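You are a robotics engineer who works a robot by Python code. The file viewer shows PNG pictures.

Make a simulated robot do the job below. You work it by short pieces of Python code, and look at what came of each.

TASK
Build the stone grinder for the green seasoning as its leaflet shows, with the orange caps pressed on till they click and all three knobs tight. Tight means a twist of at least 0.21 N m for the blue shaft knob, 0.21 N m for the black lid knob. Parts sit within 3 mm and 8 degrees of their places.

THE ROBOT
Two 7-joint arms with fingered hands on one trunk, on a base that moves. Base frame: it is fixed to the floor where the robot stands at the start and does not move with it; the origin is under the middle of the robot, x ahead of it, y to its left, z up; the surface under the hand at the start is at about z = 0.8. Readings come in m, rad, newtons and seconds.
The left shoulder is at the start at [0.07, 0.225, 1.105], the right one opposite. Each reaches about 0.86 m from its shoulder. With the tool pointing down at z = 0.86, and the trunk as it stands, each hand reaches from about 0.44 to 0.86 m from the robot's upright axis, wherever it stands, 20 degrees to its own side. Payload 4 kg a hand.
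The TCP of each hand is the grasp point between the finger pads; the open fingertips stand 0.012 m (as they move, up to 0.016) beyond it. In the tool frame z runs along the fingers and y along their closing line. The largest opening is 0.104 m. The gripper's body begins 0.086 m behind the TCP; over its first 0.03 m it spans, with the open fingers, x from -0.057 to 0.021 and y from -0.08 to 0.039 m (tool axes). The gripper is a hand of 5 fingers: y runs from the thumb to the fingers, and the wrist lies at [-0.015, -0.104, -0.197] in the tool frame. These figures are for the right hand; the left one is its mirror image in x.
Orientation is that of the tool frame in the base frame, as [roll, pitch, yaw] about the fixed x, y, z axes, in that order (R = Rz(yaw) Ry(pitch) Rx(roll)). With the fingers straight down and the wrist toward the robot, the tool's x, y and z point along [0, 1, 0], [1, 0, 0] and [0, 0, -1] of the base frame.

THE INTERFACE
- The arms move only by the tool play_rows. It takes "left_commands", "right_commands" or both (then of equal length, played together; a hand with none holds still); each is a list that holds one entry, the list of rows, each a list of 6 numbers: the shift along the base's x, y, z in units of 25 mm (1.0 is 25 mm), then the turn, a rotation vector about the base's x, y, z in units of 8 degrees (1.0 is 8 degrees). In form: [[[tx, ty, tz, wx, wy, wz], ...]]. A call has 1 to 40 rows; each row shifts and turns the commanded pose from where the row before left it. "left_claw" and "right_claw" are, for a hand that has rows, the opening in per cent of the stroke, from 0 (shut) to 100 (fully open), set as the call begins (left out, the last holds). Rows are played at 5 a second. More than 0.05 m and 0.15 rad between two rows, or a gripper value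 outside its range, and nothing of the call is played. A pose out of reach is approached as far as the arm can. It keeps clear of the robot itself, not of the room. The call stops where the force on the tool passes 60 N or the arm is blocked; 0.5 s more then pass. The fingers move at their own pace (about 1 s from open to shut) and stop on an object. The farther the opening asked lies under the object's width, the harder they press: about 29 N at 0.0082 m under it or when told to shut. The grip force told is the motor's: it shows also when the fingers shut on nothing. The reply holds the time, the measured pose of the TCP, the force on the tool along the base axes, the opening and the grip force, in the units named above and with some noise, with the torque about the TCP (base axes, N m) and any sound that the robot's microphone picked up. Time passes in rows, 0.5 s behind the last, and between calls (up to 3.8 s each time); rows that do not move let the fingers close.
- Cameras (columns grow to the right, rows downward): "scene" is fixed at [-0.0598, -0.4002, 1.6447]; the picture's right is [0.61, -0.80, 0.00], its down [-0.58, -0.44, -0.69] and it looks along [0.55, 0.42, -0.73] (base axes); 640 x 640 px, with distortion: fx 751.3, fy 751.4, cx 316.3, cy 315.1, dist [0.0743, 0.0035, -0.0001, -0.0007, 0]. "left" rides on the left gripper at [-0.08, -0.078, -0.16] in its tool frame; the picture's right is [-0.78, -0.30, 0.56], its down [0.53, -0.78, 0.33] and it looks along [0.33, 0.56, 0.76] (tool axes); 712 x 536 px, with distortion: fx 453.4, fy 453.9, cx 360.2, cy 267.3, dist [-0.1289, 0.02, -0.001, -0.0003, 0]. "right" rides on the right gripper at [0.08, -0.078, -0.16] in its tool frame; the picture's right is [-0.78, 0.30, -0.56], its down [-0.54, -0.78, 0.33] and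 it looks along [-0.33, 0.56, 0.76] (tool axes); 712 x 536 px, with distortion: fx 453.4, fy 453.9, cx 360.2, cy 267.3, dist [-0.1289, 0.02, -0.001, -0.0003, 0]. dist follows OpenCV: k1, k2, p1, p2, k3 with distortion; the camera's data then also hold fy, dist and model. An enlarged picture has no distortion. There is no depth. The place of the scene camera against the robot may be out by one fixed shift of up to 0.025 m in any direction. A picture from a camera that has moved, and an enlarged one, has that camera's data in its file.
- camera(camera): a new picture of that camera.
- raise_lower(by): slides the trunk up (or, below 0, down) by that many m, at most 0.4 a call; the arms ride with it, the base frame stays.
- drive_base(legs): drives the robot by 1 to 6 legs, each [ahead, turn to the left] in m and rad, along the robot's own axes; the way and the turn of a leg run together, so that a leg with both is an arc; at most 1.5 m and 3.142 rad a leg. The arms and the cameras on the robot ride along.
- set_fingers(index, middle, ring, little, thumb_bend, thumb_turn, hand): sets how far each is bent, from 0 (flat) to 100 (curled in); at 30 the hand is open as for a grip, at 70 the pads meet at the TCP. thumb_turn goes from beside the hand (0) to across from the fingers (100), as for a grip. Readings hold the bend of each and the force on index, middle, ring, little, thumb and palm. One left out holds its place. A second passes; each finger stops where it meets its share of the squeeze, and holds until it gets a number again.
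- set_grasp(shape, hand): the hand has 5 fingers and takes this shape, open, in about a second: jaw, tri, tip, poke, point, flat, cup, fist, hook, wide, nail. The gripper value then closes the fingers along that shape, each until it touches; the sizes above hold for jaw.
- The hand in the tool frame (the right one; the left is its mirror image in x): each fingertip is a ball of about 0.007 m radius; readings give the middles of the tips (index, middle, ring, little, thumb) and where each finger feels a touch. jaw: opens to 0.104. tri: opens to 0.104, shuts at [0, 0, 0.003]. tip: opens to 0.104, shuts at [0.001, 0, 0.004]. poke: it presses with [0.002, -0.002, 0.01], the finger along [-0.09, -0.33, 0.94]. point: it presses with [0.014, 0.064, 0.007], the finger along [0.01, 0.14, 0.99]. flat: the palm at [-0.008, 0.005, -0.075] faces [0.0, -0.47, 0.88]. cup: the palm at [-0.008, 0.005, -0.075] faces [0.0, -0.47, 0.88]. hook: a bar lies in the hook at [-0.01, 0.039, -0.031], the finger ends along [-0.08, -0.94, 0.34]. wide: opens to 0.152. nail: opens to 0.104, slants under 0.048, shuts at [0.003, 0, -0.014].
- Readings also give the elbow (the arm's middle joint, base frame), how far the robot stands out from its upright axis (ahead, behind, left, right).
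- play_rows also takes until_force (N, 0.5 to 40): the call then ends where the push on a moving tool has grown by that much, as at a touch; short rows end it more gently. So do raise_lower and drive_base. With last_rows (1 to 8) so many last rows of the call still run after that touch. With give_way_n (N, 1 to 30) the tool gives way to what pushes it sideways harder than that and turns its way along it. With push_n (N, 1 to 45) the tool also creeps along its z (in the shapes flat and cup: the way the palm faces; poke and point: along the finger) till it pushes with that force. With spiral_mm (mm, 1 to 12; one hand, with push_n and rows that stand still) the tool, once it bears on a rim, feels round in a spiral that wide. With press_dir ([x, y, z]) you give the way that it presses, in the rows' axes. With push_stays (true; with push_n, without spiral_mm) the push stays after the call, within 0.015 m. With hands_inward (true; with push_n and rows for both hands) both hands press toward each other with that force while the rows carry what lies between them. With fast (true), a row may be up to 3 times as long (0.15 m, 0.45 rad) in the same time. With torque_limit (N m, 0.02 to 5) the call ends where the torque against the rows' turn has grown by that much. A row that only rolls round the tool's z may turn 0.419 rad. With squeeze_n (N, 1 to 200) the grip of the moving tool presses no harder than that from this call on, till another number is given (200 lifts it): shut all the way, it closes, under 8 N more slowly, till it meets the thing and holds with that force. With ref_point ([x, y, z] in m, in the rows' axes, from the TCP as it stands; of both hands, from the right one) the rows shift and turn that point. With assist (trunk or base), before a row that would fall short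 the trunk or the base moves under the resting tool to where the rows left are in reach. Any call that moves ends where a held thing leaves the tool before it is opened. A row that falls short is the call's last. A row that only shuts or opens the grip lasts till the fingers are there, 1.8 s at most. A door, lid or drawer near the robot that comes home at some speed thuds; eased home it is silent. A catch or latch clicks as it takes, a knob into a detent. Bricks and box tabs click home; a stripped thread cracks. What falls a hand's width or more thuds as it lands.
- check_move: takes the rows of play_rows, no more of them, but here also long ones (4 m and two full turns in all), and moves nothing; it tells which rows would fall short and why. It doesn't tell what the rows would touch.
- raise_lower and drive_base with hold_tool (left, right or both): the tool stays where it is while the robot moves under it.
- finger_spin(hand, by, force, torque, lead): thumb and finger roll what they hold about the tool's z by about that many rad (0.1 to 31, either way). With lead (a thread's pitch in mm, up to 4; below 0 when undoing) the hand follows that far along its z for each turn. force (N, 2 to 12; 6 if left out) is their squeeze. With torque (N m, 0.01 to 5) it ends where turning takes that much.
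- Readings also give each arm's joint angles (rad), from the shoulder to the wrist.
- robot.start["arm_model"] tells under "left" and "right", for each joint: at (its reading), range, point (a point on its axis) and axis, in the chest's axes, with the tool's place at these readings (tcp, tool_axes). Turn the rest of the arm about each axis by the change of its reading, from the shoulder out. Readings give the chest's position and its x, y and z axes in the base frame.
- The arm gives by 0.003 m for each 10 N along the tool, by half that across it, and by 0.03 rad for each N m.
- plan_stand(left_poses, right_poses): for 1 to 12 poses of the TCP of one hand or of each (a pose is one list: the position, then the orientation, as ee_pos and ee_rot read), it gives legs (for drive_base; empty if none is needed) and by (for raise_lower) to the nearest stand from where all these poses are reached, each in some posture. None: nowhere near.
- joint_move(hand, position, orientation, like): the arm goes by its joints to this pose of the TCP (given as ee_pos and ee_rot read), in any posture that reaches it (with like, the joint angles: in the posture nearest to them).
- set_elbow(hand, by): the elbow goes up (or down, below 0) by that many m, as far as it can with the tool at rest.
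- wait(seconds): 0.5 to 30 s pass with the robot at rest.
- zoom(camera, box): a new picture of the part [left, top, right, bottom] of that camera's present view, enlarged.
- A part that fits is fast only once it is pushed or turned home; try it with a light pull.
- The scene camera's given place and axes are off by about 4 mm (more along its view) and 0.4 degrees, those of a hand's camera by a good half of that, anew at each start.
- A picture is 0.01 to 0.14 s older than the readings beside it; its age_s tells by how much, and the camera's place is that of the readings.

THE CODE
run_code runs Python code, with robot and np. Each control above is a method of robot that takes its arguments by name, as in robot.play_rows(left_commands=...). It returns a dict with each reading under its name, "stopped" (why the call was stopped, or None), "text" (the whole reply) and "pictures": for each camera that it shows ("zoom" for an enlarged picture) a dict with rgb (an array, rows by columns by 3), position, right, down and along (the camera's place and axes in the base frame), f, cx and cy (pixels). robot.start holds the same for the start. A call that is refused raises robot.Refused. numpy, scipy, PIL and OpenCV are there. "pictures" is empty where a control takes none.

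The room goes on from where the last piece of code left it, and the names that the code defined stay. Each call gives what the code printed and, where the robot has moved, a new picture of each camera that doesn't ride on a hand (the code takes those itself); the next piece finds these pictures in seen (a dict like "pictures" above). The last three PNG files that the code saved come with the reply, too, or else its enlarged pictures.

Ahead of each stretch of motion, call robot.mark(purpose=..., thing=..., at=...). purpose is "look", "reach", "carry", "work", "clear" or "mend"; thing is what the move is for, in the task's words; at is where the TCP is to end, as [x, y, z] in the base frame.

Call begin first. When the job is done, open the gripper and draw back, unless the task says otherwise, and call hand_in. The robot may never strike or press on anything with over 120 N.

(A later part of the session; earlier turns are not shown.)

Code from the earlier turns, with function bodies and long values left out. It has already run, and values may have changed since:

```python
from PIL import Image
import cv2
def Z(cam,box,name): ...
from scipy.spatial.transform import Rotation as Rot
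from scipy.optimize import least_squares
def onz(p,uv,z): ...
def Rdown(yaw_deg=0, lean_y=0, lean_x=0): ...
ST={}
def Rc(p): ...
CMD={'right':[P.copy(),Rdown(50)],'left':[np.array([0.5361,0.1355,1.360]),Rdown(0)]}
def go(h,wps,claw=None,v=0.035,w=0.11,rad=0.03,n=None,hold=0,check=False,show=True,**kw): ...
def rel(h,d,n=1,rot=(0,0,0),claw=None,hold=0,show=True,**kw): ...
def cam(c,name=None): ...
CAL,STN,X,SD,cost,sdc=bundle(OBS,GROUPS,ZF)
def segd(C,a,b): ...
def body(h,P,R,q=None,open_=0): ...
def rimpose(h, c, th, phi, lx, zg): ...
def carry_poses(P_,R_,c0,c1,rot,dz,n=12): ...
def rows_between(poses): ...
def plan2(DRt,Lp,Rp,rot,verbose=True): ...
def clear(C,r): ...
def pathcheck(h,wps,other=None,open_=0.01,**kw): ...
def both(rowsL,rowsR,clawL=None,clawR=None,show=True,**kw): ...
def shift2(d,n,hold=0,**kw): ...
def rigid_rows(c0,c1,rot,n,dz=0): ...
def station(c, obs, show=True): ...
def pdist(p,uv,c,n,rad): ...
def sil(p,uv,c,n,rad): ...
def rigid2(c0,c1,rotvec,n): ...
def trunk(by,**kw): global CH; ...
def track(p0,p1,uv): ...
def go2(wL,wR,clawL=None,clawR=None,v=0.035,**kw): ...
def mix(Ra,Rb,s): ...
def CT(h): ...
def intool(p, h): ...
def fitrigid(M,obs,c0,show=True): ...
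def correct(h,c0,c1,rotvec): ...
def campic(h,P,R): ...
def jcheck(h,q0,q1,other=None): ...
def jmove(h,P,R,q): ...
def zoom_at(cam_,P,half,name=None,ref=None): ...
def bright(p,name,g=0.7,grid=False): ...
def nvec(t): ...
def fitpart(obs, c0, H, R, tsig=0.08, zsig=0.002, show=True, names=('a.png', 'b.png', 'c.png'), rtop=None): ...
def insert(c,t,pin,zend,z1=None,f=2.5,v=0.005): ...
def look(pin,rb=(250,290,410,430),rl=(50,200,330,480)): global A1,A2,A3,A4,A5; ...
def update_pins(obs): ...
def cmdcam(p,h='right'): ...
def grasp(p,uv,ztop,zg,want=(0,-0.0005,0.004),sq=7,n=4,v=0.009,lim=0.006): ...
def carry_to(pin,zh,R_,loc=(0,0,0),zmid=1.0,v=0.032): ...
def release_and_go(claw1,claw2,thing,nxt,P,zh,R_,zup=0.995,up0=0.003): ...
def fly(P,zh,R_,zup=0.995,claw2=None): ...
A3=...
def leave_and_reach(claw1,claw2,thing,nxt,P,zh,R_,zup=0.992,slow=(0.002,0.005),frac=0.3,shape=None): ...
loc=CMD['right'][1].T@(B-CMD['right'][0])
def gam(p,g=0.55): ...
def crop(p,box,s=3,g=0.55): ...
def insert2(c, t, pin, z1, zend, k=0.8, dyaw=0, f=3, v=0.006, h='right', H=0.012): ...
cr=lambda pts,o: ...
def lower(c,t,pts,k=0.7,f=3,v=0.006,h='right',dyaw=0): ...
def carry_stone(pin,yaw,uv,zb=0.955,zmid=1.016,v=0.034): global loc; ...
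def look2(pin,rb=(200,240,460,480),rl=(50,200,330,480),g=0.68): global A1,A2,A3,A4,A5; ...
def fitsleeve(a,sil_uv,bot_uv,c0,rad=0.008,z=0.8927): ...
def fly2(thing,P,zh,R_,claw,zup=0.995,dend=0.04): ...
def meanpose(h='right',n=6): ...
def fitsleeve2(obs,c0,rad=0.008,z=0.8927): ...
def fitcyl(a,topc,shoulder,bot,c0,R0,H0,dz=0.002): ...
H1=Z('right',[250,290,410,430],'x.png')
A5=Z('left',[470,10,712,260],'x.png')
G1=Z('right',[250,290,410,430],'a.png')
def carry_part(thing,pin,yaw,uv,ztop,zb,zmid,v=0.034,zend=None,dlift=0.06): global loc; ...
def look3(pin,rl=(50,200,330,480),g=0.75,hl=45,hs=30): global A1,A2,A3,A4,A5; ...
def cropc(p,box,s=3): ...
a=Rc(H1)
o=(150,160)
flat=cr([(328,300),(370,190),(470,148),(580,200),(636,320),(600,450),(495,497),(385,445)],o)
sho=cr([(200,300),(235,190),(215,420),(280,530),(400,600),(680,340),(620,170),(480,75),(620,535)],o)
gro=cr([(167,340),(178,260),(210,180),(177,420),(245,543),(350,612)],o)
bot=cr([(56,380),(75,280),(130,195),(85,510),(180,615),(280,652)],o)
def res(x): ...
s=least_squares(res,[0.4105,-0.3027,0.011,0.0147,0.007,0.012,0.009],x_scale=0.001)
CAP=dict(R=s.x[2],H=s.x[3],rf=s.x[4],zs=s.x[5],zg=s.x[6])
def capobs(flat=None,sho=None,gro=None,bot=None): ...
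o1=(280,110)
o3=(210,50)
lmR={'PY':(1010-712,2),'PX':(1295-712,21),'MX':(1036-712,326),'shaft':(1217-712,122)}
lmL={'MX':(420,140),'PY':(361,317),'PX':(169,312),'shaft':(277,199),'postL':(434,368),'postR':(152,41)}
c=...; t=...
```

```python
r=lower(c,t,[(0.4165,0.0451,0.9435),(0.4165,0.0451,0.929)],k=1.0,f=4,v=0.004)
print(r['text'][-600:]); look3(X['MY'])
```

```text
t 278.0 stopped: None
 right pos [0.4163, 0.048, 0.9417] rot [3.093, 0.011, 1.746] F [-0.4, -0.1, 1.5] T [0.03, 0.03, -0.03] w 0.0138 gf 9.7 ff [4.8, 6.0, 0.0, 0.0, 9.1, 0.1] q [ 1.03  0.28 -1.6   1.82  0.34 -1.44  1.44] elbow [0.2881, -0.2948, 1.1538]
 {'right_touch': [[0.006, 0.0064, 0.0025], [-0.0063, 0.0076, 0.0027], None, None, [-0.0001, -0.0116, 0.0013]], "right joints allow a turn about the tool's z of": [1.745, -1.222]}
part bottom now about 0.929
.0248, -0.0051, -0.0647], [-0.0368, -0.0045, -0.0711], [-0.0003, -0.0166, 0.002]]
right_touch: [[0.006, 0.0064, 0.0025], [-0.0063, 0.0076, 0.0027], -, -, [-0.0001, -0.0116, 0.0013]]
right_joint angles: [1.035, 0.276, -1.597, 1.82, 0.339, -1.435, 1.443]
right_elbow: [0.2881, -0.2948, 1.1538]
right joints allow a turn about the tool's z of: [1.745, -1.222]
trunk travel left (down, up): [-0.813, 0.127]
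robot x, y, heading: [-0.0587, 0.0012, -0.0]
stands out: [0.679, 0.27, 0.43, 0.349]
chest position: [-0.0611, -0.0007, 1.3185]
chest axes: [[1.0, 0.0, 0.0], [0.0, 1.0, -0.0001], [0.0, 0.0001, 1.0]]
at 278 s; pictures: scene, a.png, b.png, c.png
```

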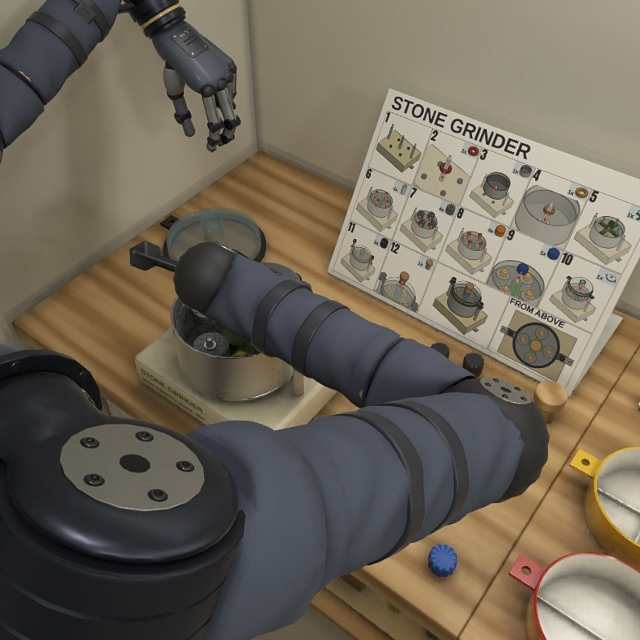

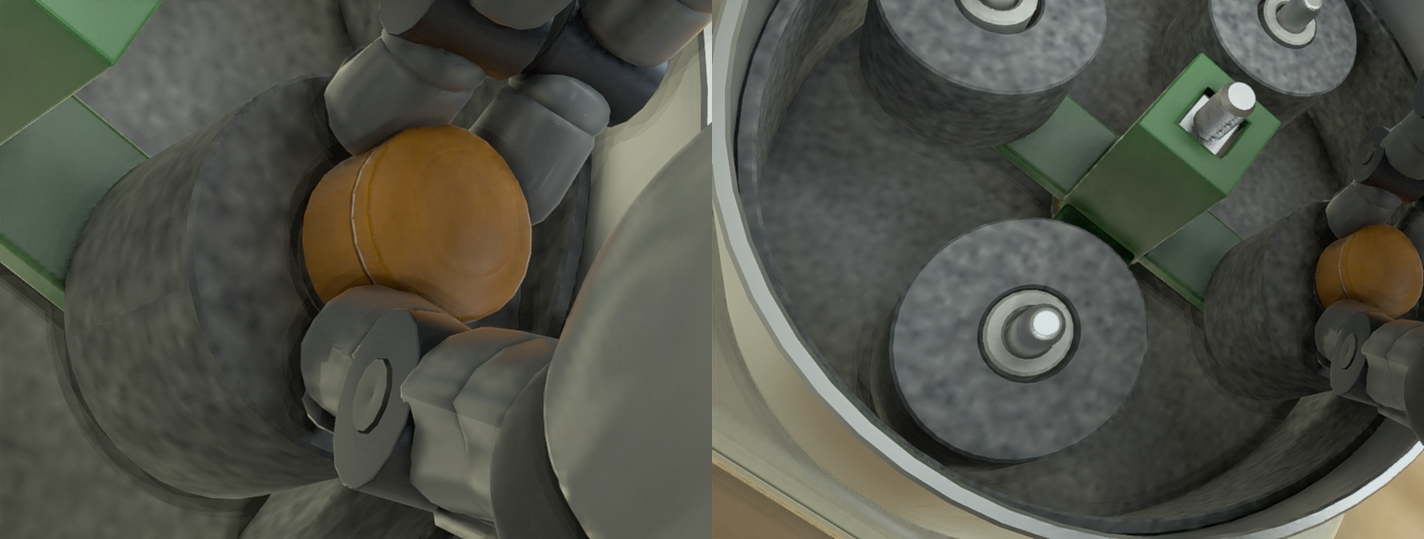

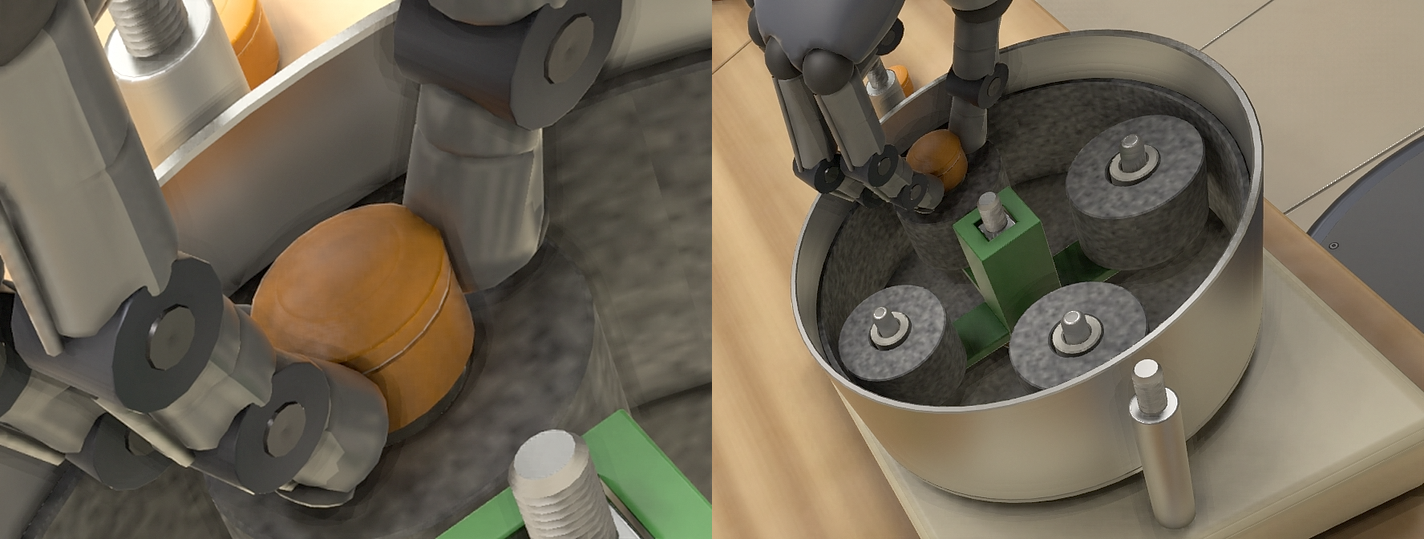

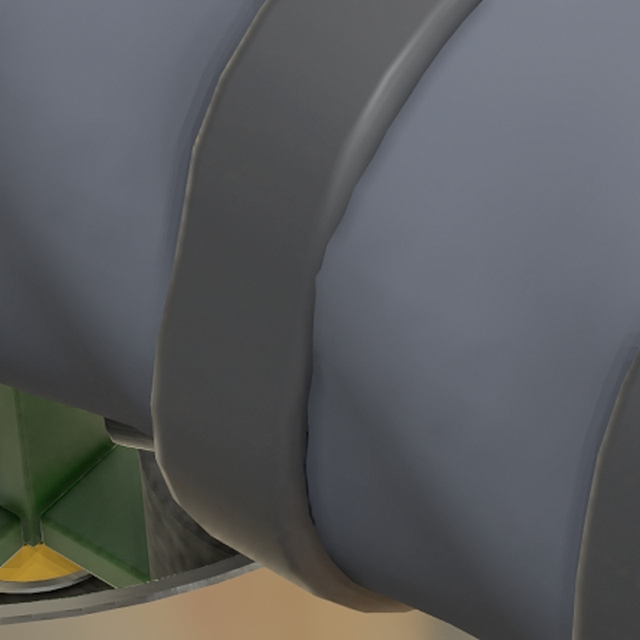

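```python
robot.mark(purpose='work',thing='orange cap',at=[0.416,0.048,0.940])
z0=ST['right_ee_pos'][2]
r=rel('right',[0,0,0],n=6,claw=0,squeeze_n=20,push_n=16,press_dir=[0,0,-1])
print(r['text'][:900]); look3(X['MY'])
```

```text
t 279.4 stopped: None
 right pos [0.4162, 0.0468, 0.9363] rot [3.083, 0.007, 1.745] F [-1.4, -2.8, 15.7] T [0.0, 0.1, -0.03] w 0.0125 gf 20.4 ff [8.8, 10.7, 0.0, 0.0, 23.9, 0.0] q [ 1.02  0.28 -1.6   1.81  0.32 -1.42  1.45] elbow [0.2868, -0.2952, 1.1528]
 {'right_mean force': [-0.91, -1.33, 11.18], 'right_touch': [[0.0055, 0.0059, 0.0034], [-0.006, 0.0086, 0.0052], None, None, [0.0006, -0.0124, 0.0041]], "right joints allow a turn about the tool's z of": [1.92, -1.222], 'heard': 'snap'}
t: 279.4
left_ee_pos: [0.5537, 0.2681, 1.0695]
left_ee_rot: [-3.139, 0.0, 0.037]
left_force: [-0.7, -0.4, 0.0]
left_mean force: [0.22, -0.07, -0.12]
left_ft_torque: [-0.03, -0.02, 0.02]
left_grip_width: 0.032
left_gripper_force: 0.1
left_shape: tri
left_bend: [58.0, 58.0, 95.0, 96.0, 57.0, 100.0]
left_finger forces: [0.0, 0.0, 0.0, 0.1, 0.0, 0.0]
left_fingertips: [[-0.0096, 0.0233, 0.0038], [0.0073, 0.0227, 0.0037], [0.0247, -0.006, -0.0567], [0.0348, -0.0078, -0.0621], [0.0003, -0.0243, 0.0033]]
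left_joint angles: [0.984, 0.422, -0.25, 1.019, 1.155, -1.869, -1.325]
left_elbow: [0.2732, 0.3563, 1.1715]
right_ee_pos: [0.4162, 0.0468, 0.9363]
right_ee_rot: [3.083, 0.007, 1.745]
right_force: [-1.4, -2.8, 15.7]
right_mean force: [-0.91, -1.33, 11.18]
right_ft_torque: [0.0, 0.1, -0.03]
right_grip_width: 0.0125
right_gripper_force: 20.4
right_shape: tri
right_bend: [69.0, 68.0, 100.0, 100.0, 6
at 279 s; pictures: scene, a.png, b.png, c.png
```

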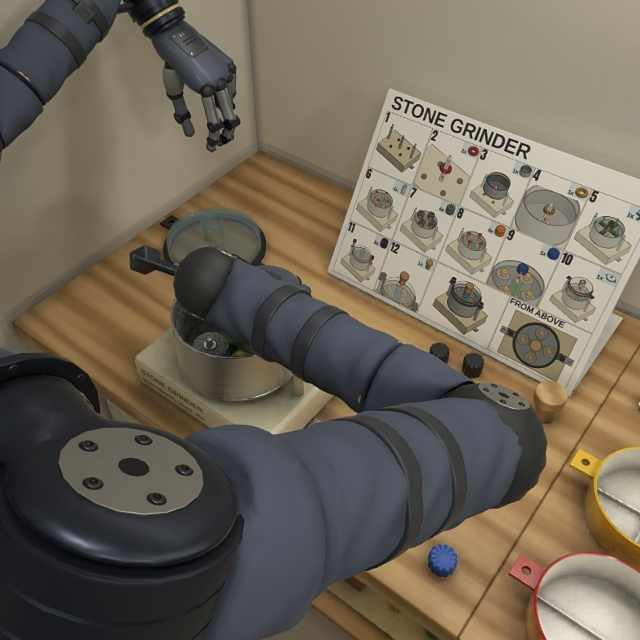

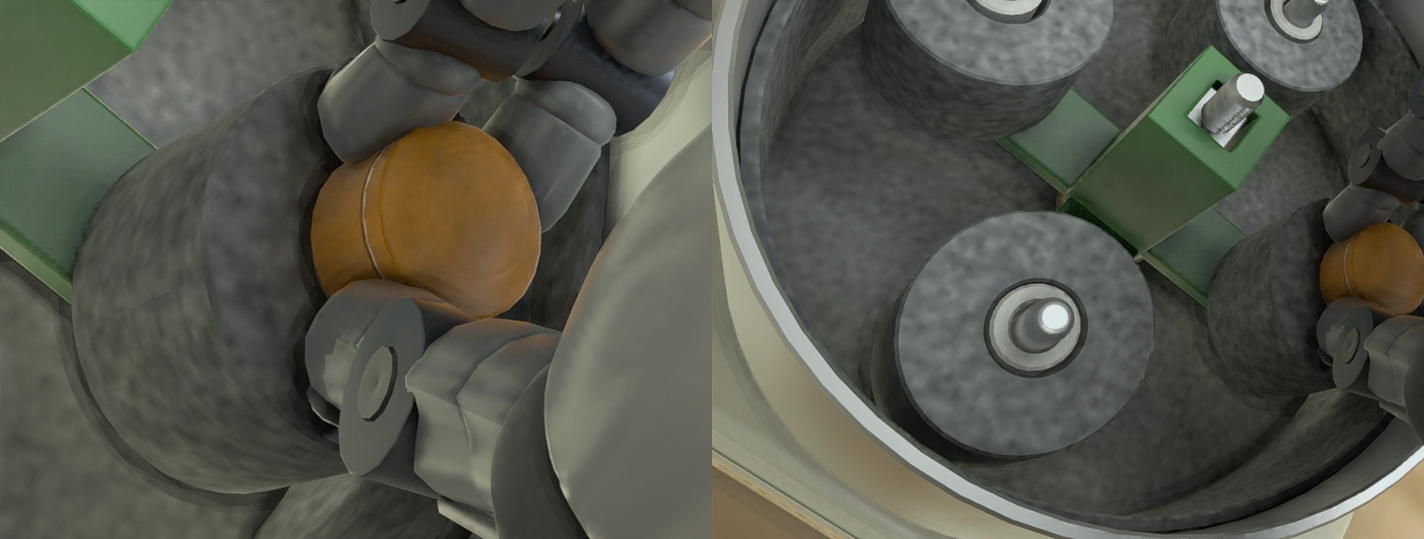

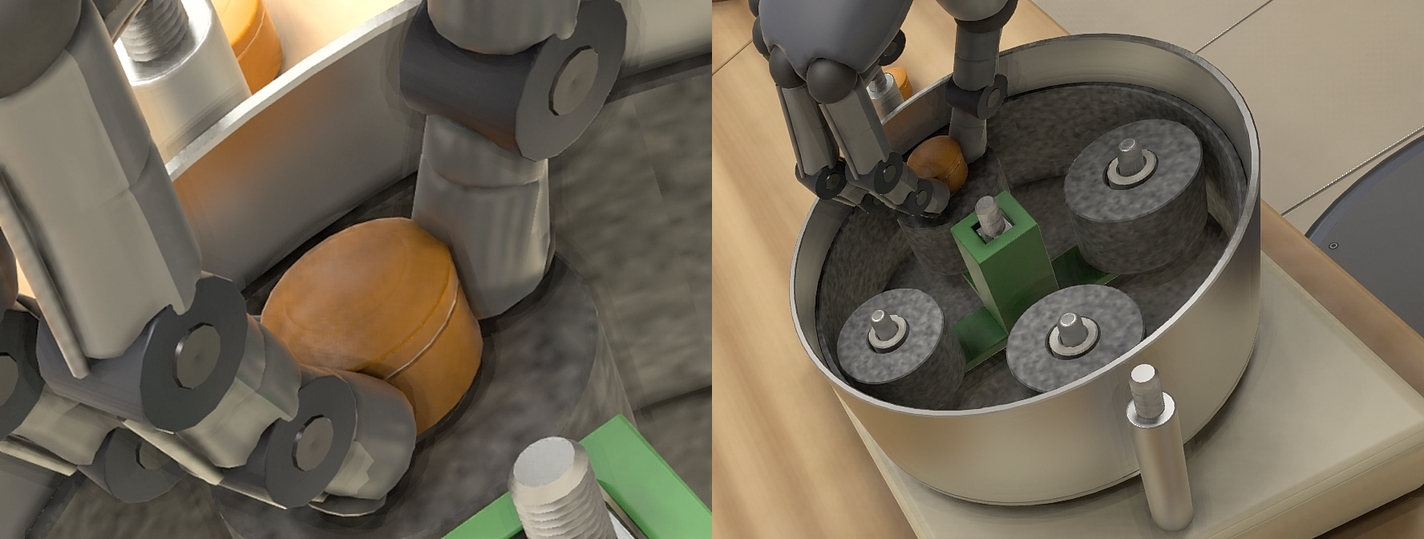

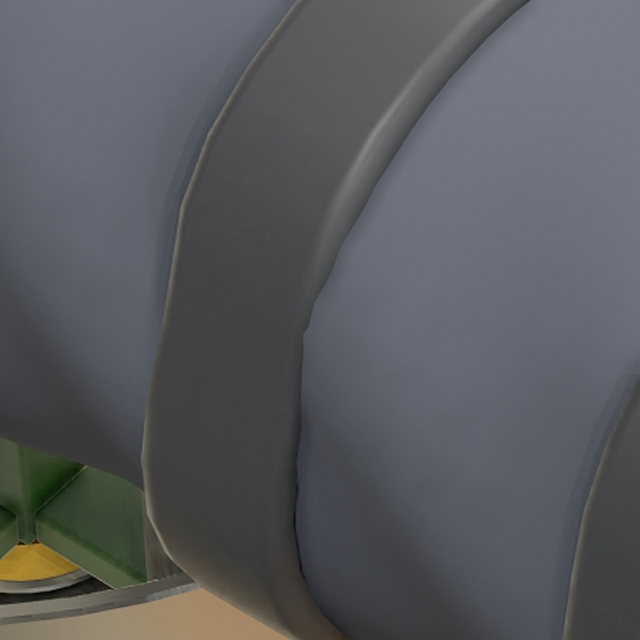

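```python
r=rel('right',[0,0,0.006],n=3,claw=0,squeeze_n=4,hold=2)
look3(X['MY'])
```

```text
t 280.9 stopped: None
 right pos [0.4169, 0.0465, 0.9368] rot [3.088, 0.007, 1.747] F [-0.7, -1.2, 6.7] T [0.02, 0.04, 0.01] w 0.0124 gf 4.1 ff [3.7, 4.9, 0.0, 0.1, 6.6, 0.0] q [ 1.02  0.28 -1.6   1.82  0.32 -1.43  1.44] elbow [0.2842, -0.2962, 1.1486]
 {'right_mean force': [0.01, -1.4, 6.67], 'right_touch': [[0.005, 0.0069, 0.0039], [-0.0049, 0.0083, 0.0029], None, None, [0.0013, -0.0139, 0.0035]], "right joints allow a turn about the tool's z of": [1.92, -1.222]}
at 281 s; pictures: scene, a.png, b.png, c.png
```

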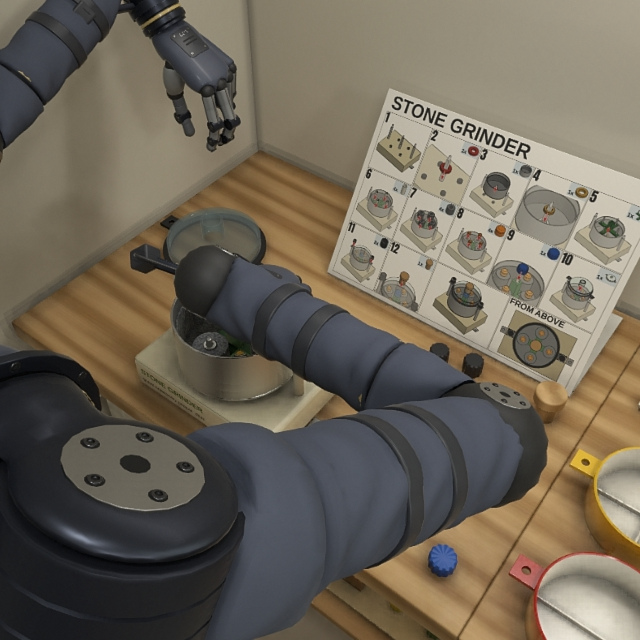

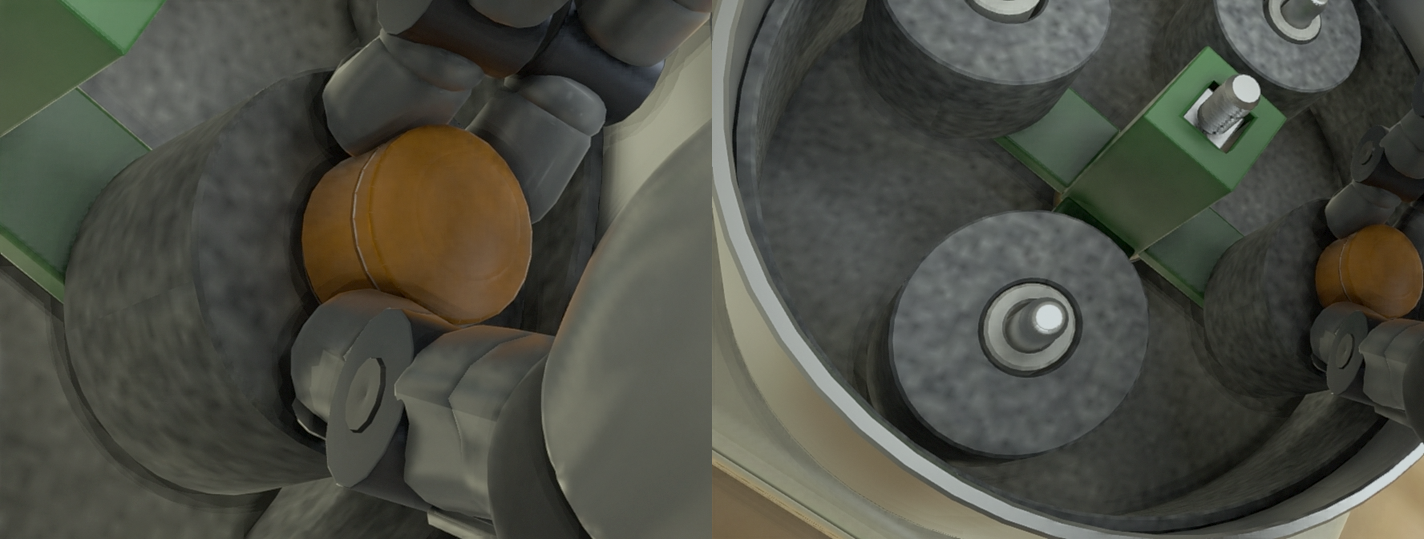

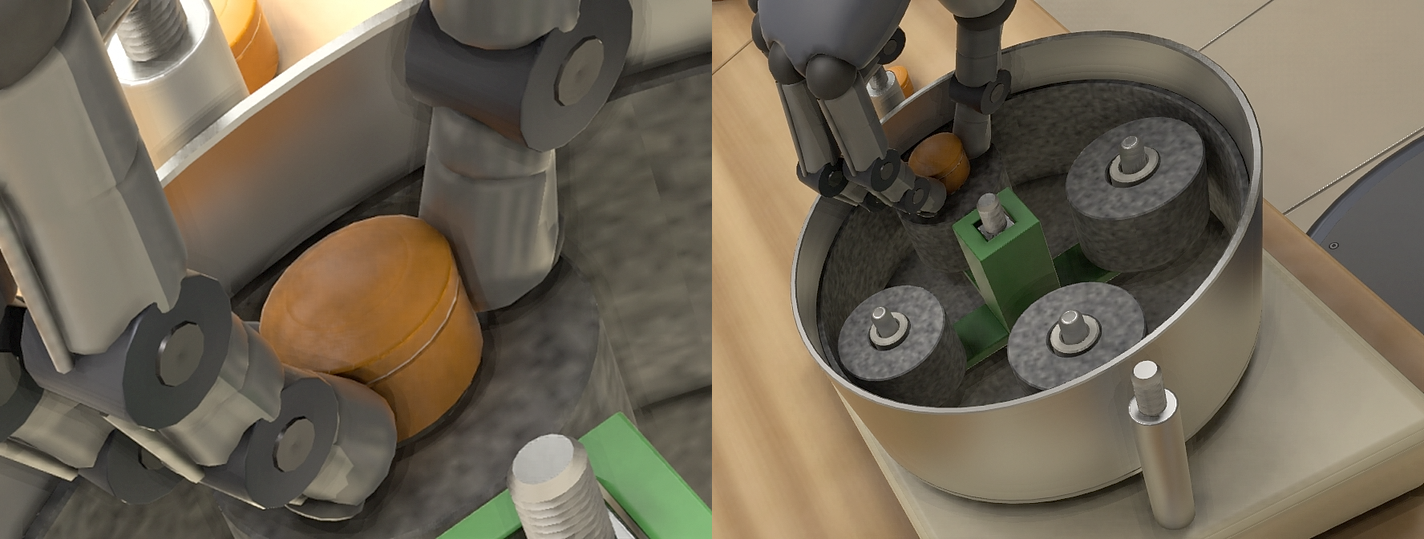

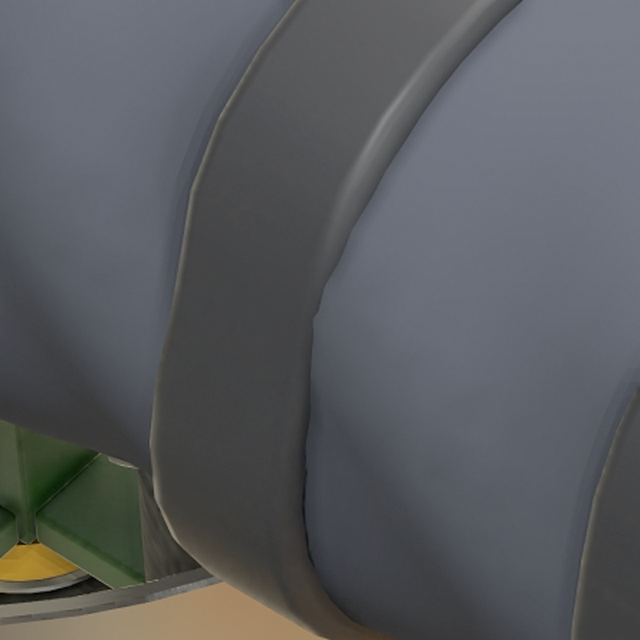

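```python
r=rel('right',[0,0,0.0075],n=3,hold=2)
look3(X['MY'])
```

```text
t 282.0 stopped: None
 right pos [0.4167, 0.0468, 0.94] rot [3.091, 0.011, 1.749] F [0.6, 1.0, -3.2] T [-0.03, 0.04, 0.02] w 0.0126 gf 3.9 ff [4.0, 3.4, 0.1, 0.0, 4.0, 0.1] q [ 1.03  0.28 -1.59  1.83  0.33 -1.44  1.44] elbow [0.2857, -0.2967, 1.1521]
 {'right_mean force': [-0.38, 1.22, -2.76], 'right_touch': [[0.0059, 0.0075, 0.0032], [-0.005, 0.0088, 0.0029], None, None, [0.001, -0.0119, 0.0018]], "right joints allow a turn about the tool's z of": [1.745, -1.222]}
at 282 s; pictures: scene, a.png, b.png, c.png
```

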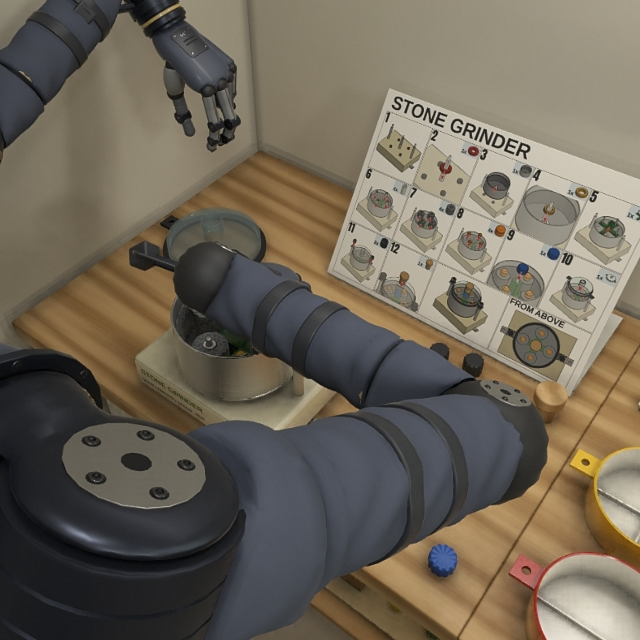

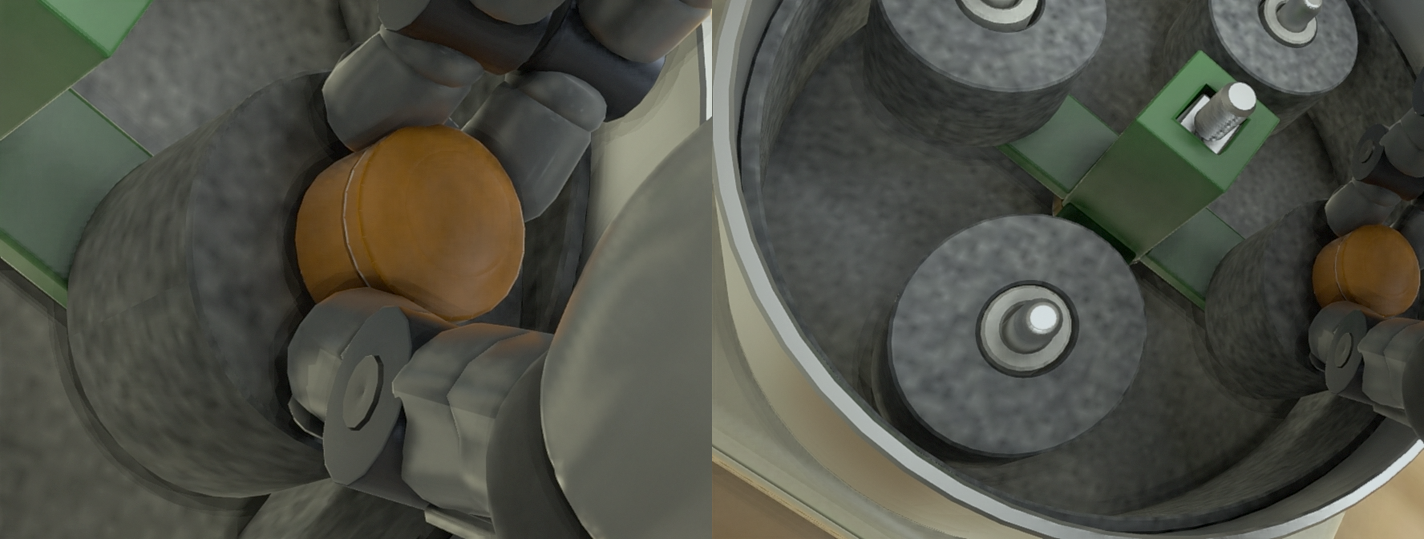

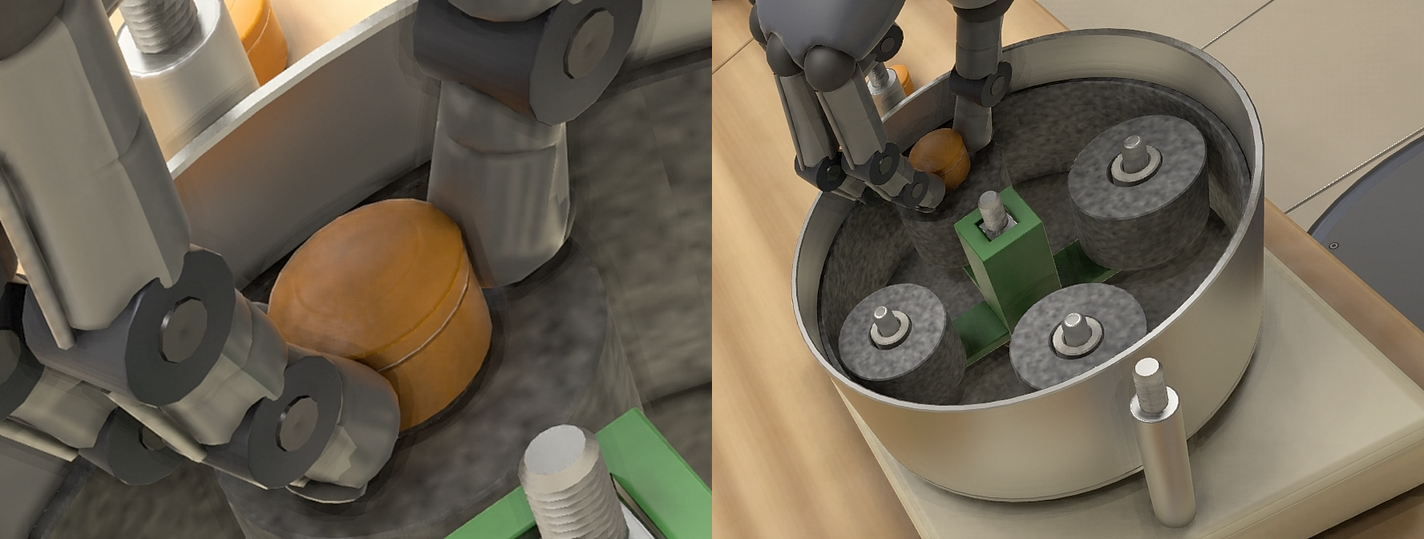

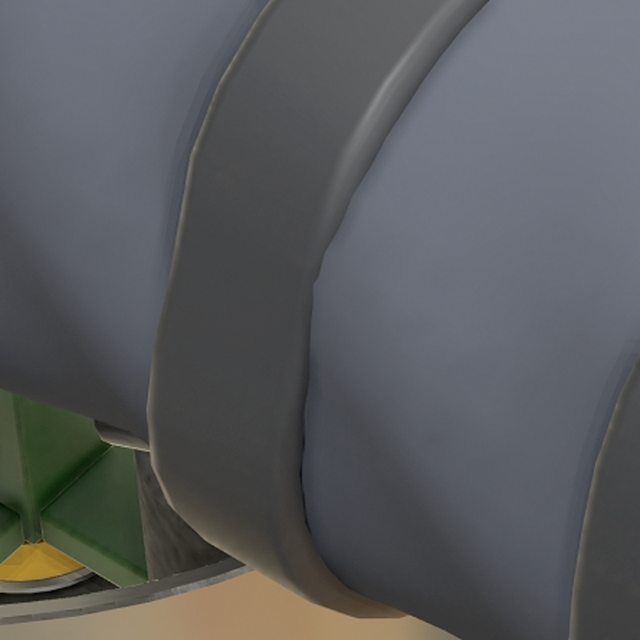

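```python
CMD['right'][0]=np.array(ST['right_ee_pos'],float)+[0,0,0.001]
r=leave_and_reach(24,37,'orange cap','orange cap',np.array([0.412,-0.228,0.815]),0.840,Rdown(8),zup=0.995,slow=(0.001,0.004))
H1=Z('right',[250,290,410,430],'x.png'); A5=Z('left',[470,10,712,260],'x.png')
Image.fromarray(np.hstack([gam(H1,0.75),gam(A5,0.75)])).save('a.png'); HW=cam('right','b.png'); cropc(H1,(150,150,420,410)).save('c.png')
```

```text
({'wall': 0.319, 'pL': 0.135, 'pR': 0.03, 'sh': 0.052, 'margin': 0.33, 'err': -0.0003}, array([ 0.82,  0.97, -1.57,  1.87,  0.25, -0.83,  1.31]), array([ 0.158, -0.487,  1.18 ]), 15)
t 284.0 stopped: None
 right pos [0.416, 0.0021, 1.0015] rot [3.1, 0.005, 1.738] F [-0.8, -0.3, 0.0] T [-0.02, 0.0, 0.02] w 0.0249 gf 0.2 ff [0.1, 0.1, 0.0, 0.0, 0.1, 0.0] q [ 1.1   0.42 -1.5   2.01  0.46 -1.52  1.39] elbow [0.2877, -0.34, 1.1779]
 {"right joints allow a turn about the tool's z of": [1.745, -4.014]}
t 287.2 stopped: None
 right pos [0.4121, -0.2299, 0.8405] rot [-3.134, 0.001, 1.712] F [0.2, -0.2, 1.3] T [0.01, -0.01, -0.01] w 0.0378 gf 0.0 ff [0.0, 0.0, 0.0, 0.1, 0.0, 0.1] q [ 0.82  0.97 -1.57  1.86  0.26 -0.82  1.29] elbow [0.1571, -0.4865, 1.1864]
 {"right joints allow a turn about the tool's z of": [2.269, -0.873]}
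at 287 s; pictures: scene, a.png, b.png, c.png
```

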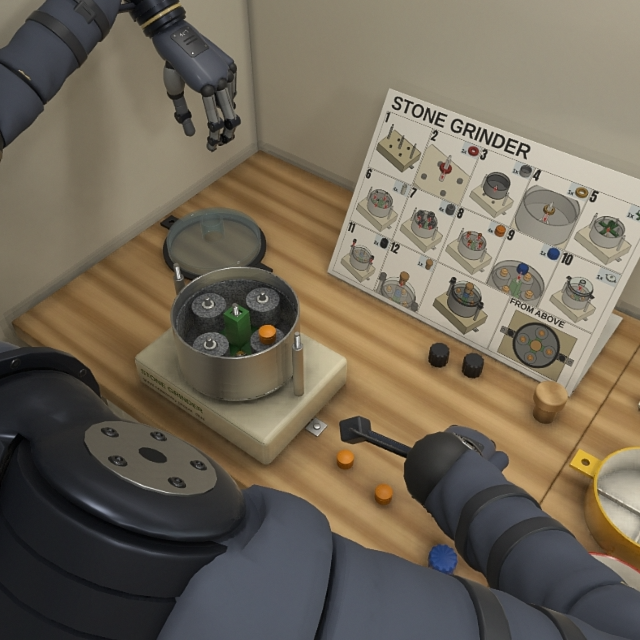

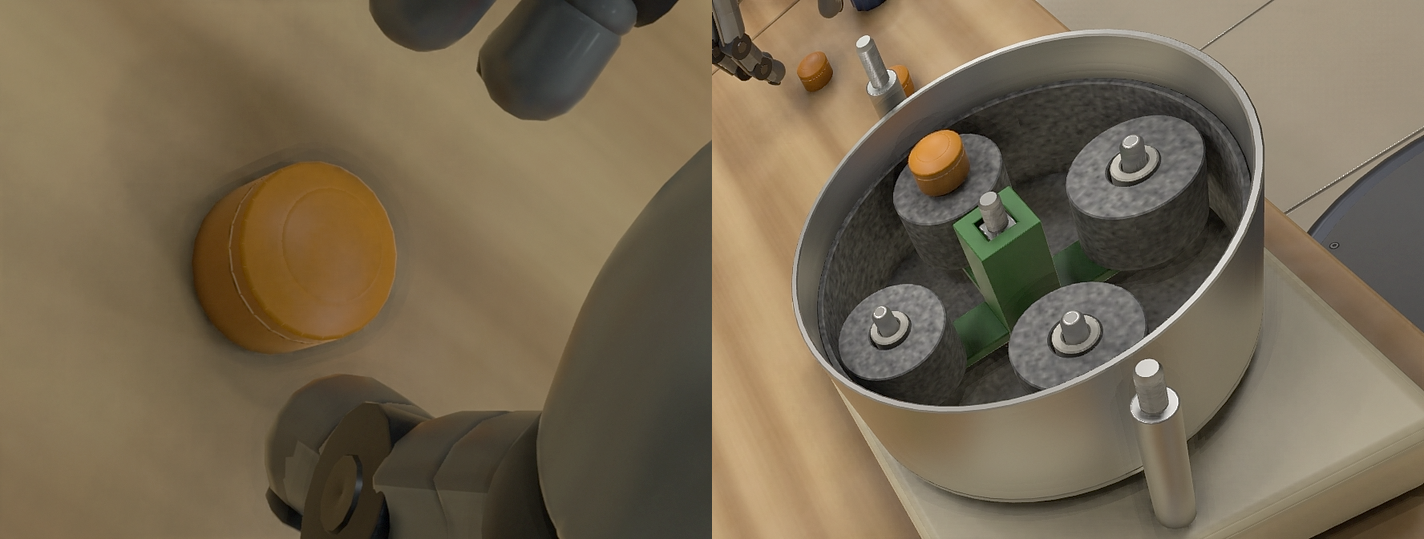

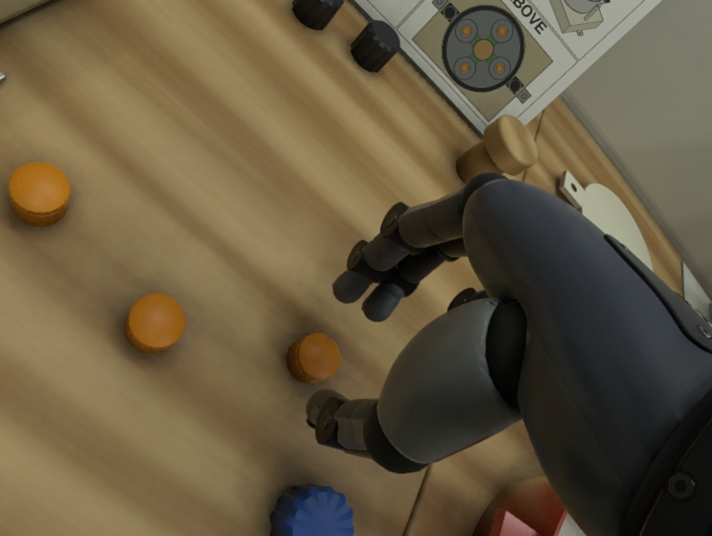

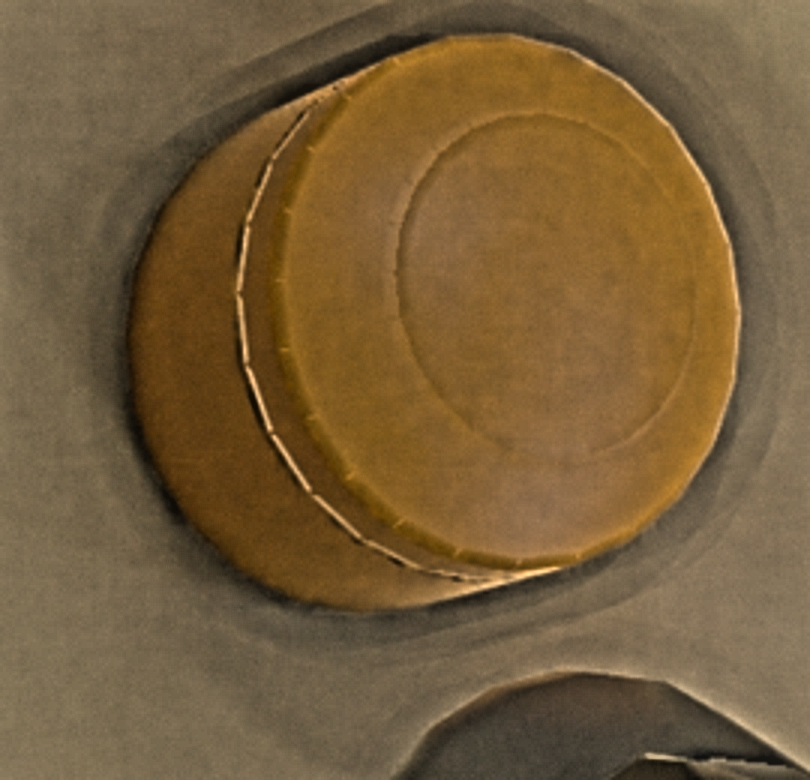

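```python
CMD['right'][0]=(CMD['right'][0]+np.array(ST['right_ee_pos'],float))/2
a=cmdcam(HW)
for k,uv,z in (('cap1',(39,186),0.8168),('cap2',(156,318),0.8168)): X[k]=onz(a,uv,z); print(k,X[k])
r=grasp(H1,(332.3,245.7),0.8168,0.8125,want=(0,-0.0003,0.004),sq=10,n=4)
G1=Z('right',[250,290,410,430],'a.png')
```

```text
cap1 [ 0.3927 -0.095   0.8168]
cap2 [ 0.3808 -0.1614  0.8168]
thing at [ 0.413  -0.2291  0.8168] shift [ 0.0012 -0.0001]
t 290.6 stopped: None
 right pos [0.4146, -0.2285, 0.8127] rot [-3.134, 0.001, 1.712] F [0.6, -0.3, 0.5] T [0.02, 0.02, 0.01] w 0.0127 gf 7.8 ff [2.9, 5.5, 0.0, 0.1, 7.3, 0.0] q [ 0.78  0.93 -1.56  1.78  0.21 -0.78  1.31] elbow [0.1593, -0.4773, 1.1676]
 {'right_mean force': [0.03, -0.03, 0.39], 'right_touch': [[0.006, 0.0057, 0.0028], [-0.0067, 0.0086, 0.0044], None, None, [-0.0009, -0.0123, 0.0018]], "right joints allow a turn about the tool's z of": [2.443, -0.873]}
[[0.0095, 0.0092, 0.0046], [-0.0081, 0.0136, 0.0039], [-0.024, -0.0076, -0.0611], [-0.0361, -0.0074, -0.0662], [0.0004, -0.0177, 0.0037]]
at 291 s; pictures: scene, a.png
```

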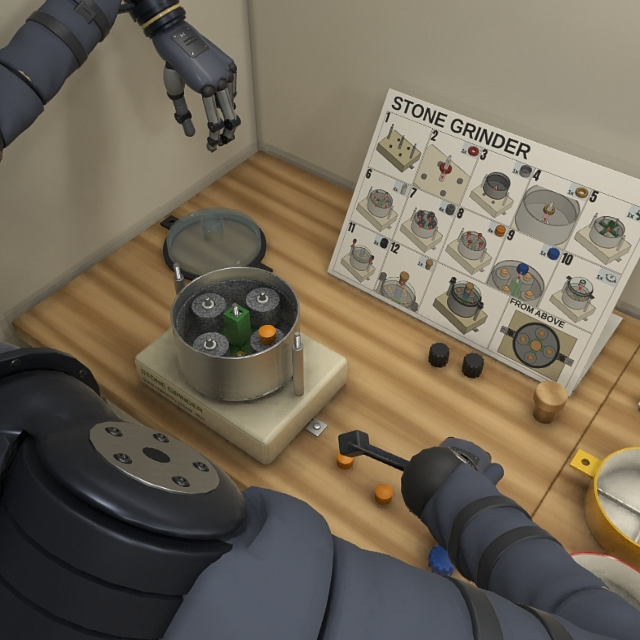

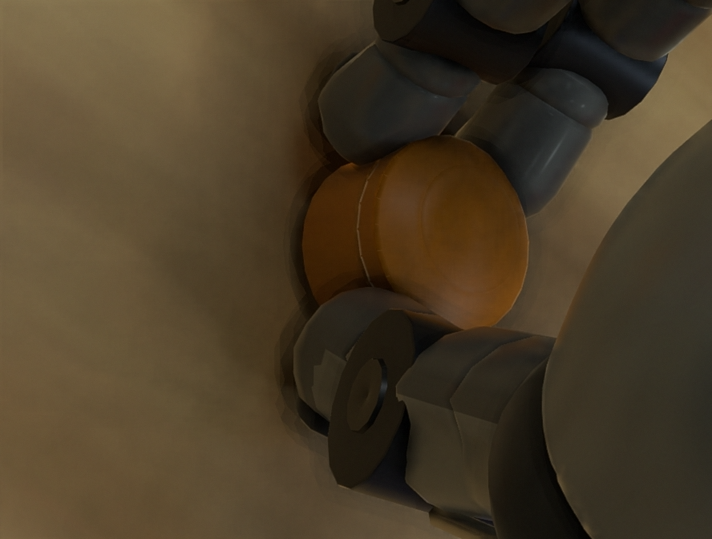

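```python
G1=Z('right',[250,290,410,430],'x.png'); cropc(G1,(280,110,550,340)).save('a.png'); L_=zoom_at('left',np.array([0.413,-0.229,0.81]),25,'b.png')
```

```text
at 291 s; pictures: x.png, a.png, b.png
```

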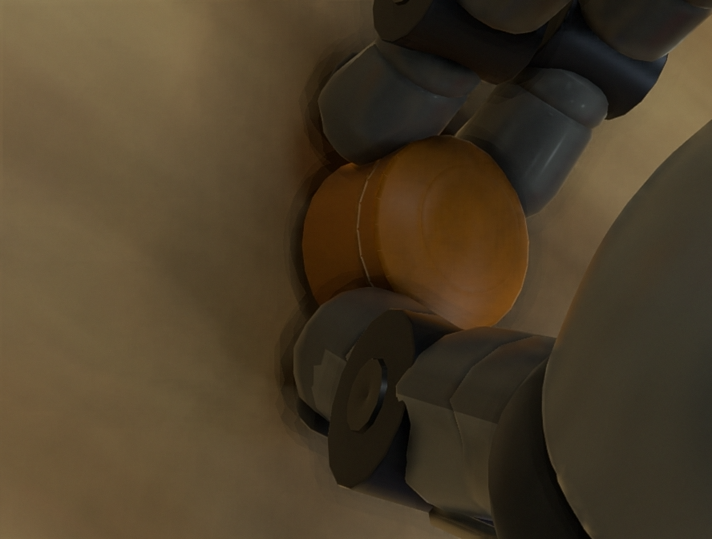

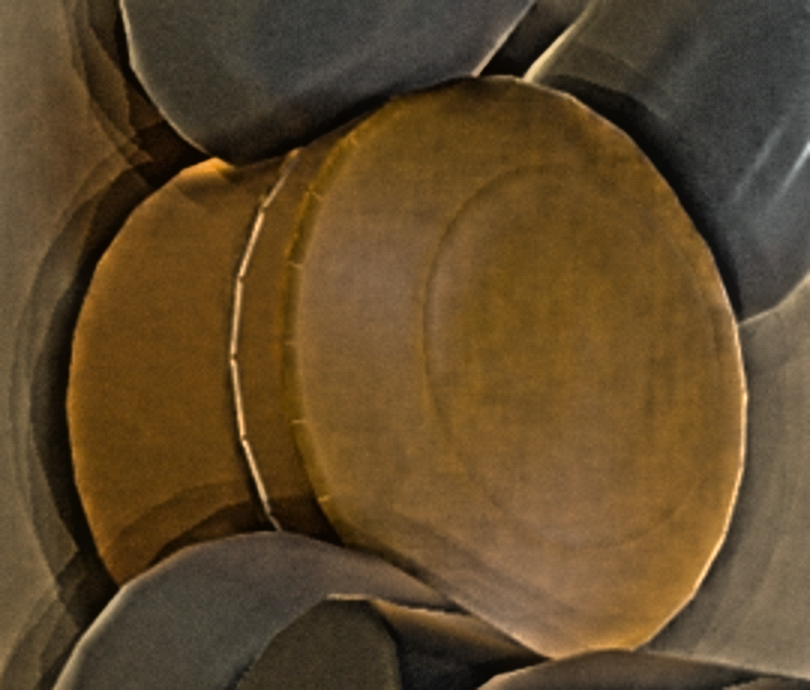

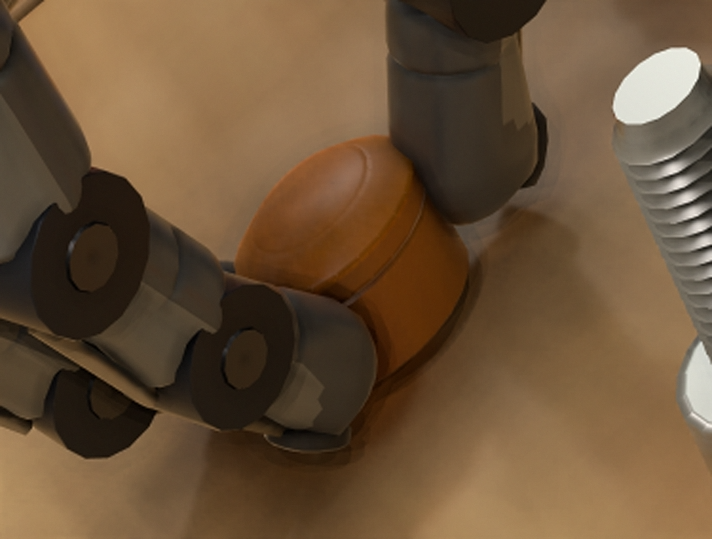

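```python
def fitcap1(a,d,c0):
    def res(x):
        c=x[:3];t=x[3:5];n=nvec(t);o=[]
        for k,v in d.items():
            zz=(CAP['H'] if k=='top' else v[2]); o.append(pdist(a,v[1],c+n*zz,t,v[0]))
        return np.r_[np.concatenate(o),(x[2]-c0[2])/0.001]
    s=least_squares(res,np.r_[c0,0,0],x_scale=0.001); print('bottom',s.x[:3],'tilt',np.degrees(s.x[3:]),s.fun.round(1)); return s.x[:3],s.x[3:]
d=capobs(cr([(424,320),(460,205),(540,167),(620,195),(600,548),(500,505)],o1),cr([(285,340),(305,200),(300,450),(330,520),(745,400),(710,250),(610,120),(700,580)],o1),cr([(234,355),(245,260),(280,180),(243,440),(268,510)],o1),cr([(68,405),(90,275),(160,190),(85,520)],o1))
c,t=fitcap1(cmdcam(G1),d,np.r_[0.413,-0.229,0.801]); print(CMD['right'][0], CMD['right'][1].T@(c-CMD['right'][0]))
```

```text
bottom [ 0.4116 -0.2308  0.8002] tilt [4.9765 3.1717] [ 0.6  1.3 -0.8 -2.6 -0.1 -0.4 -0.7  1.3  0.4  0.1  0.4  1.   1.3 -0.8 -1.  -1.  -0.9 -0.4 -0.7  0.1  1.2 -0.6  0.7 -0.8]
[ 0.4133 -0.2291  0.8125] [-0.0015 -0.0019  0.0123]
at 291 s; pictures: none, as the robot has not moved
```

```python
def carry_pose(thing,c,t,pin,zb,dyaw,zmid,zend,k=0.9,v=0.034,dlift=0.06,h='right',back=0.19,pr=0.006):
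    p0,R0=CMD[h]
    rv=(Rot.from_rotvec([0,0,np.radians(dyaw)])*Rot.from_rotvec(np.r_[-k*t,0])).as_rotvec()
    tgt,R_=correct(h,c,np.r_[pin[:2],zb],rv); u=(tgt-p0)*[1,1,0];D=np.linalg.norm(u);u/=D
    robot.mark(purpose='carry',thing=thing,at=(tgt+[0,0,zend-zb]).round(3).tolist())
    w=[(np.r_[p0[:2],p0[2]+dlift],None),(np.r_[(p0+max(0.005,D-back)*u)[:2],zmid-0.002],mix(R0,R_,0.5)),(np.r_[(tgt-0.003*u)[:2],zmid+0.003],R_),(tgt,R_)]
    pc=pathcheck(h,w,open_=0.015,v=v);print(pc)
    assert pc[0]['margin']>0.03 and pc[0]['err']>-0.002 and pc[0]['pR']>pr
    return go(h,w,v=v,rad=0.025,hold=1)
r=carry_pose('orange cap',c,t,X['PY'],0.946,-10,1.0,0.929); look3(X['PY'])
def capcrops(b3=(210,50,480,420)):
    Image.fromarray(np.hstack([np.asarray(cropc(A1,(280,110,550,340))),np.asarray(Image.fromarray(gam(A2,0.75)).resize((911,690)))])).save('a.png')
```

```text
({'wall': 0.182, 'pL': 0.036, 'pR': 0.023, 'sh': 0.035, 'margin': 0.24, 'err': -0.0002}, array([ 1.04, -0.16, -1.55,  1.42,  0.35, -1.68,  1.53]), array([ 0.289, -0.153,  1.155]), 18)
t 294.6 stopped: None
 right pos [0.4185, 0.154, 0.9584] rot [3.109, 0.088, 1.535] F [0.0, 0.8, 0.1] T [0.01, 0.02, 0.01] w 0.0118 gf 9.9 ff [3.4, 8.3, 0.1, 0.0, 9.6, 0.0] q [ 1.07 -0.17 -1.58  1.41  0.39 -1.66  1.56] elbow [0.2929, -0.1497, 1.1645]
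 {'right_touch': [[0.006, 0.0057, 0.003], [-0.0056, 0.0095, 0.003], None, None, [-0.001, -0.0116, 0.0028]], "right joints allow a turn about the tool's z of": [0.349, -2.618]}
at 295 s; pictures: scene, a.png, b.png, c.png
```

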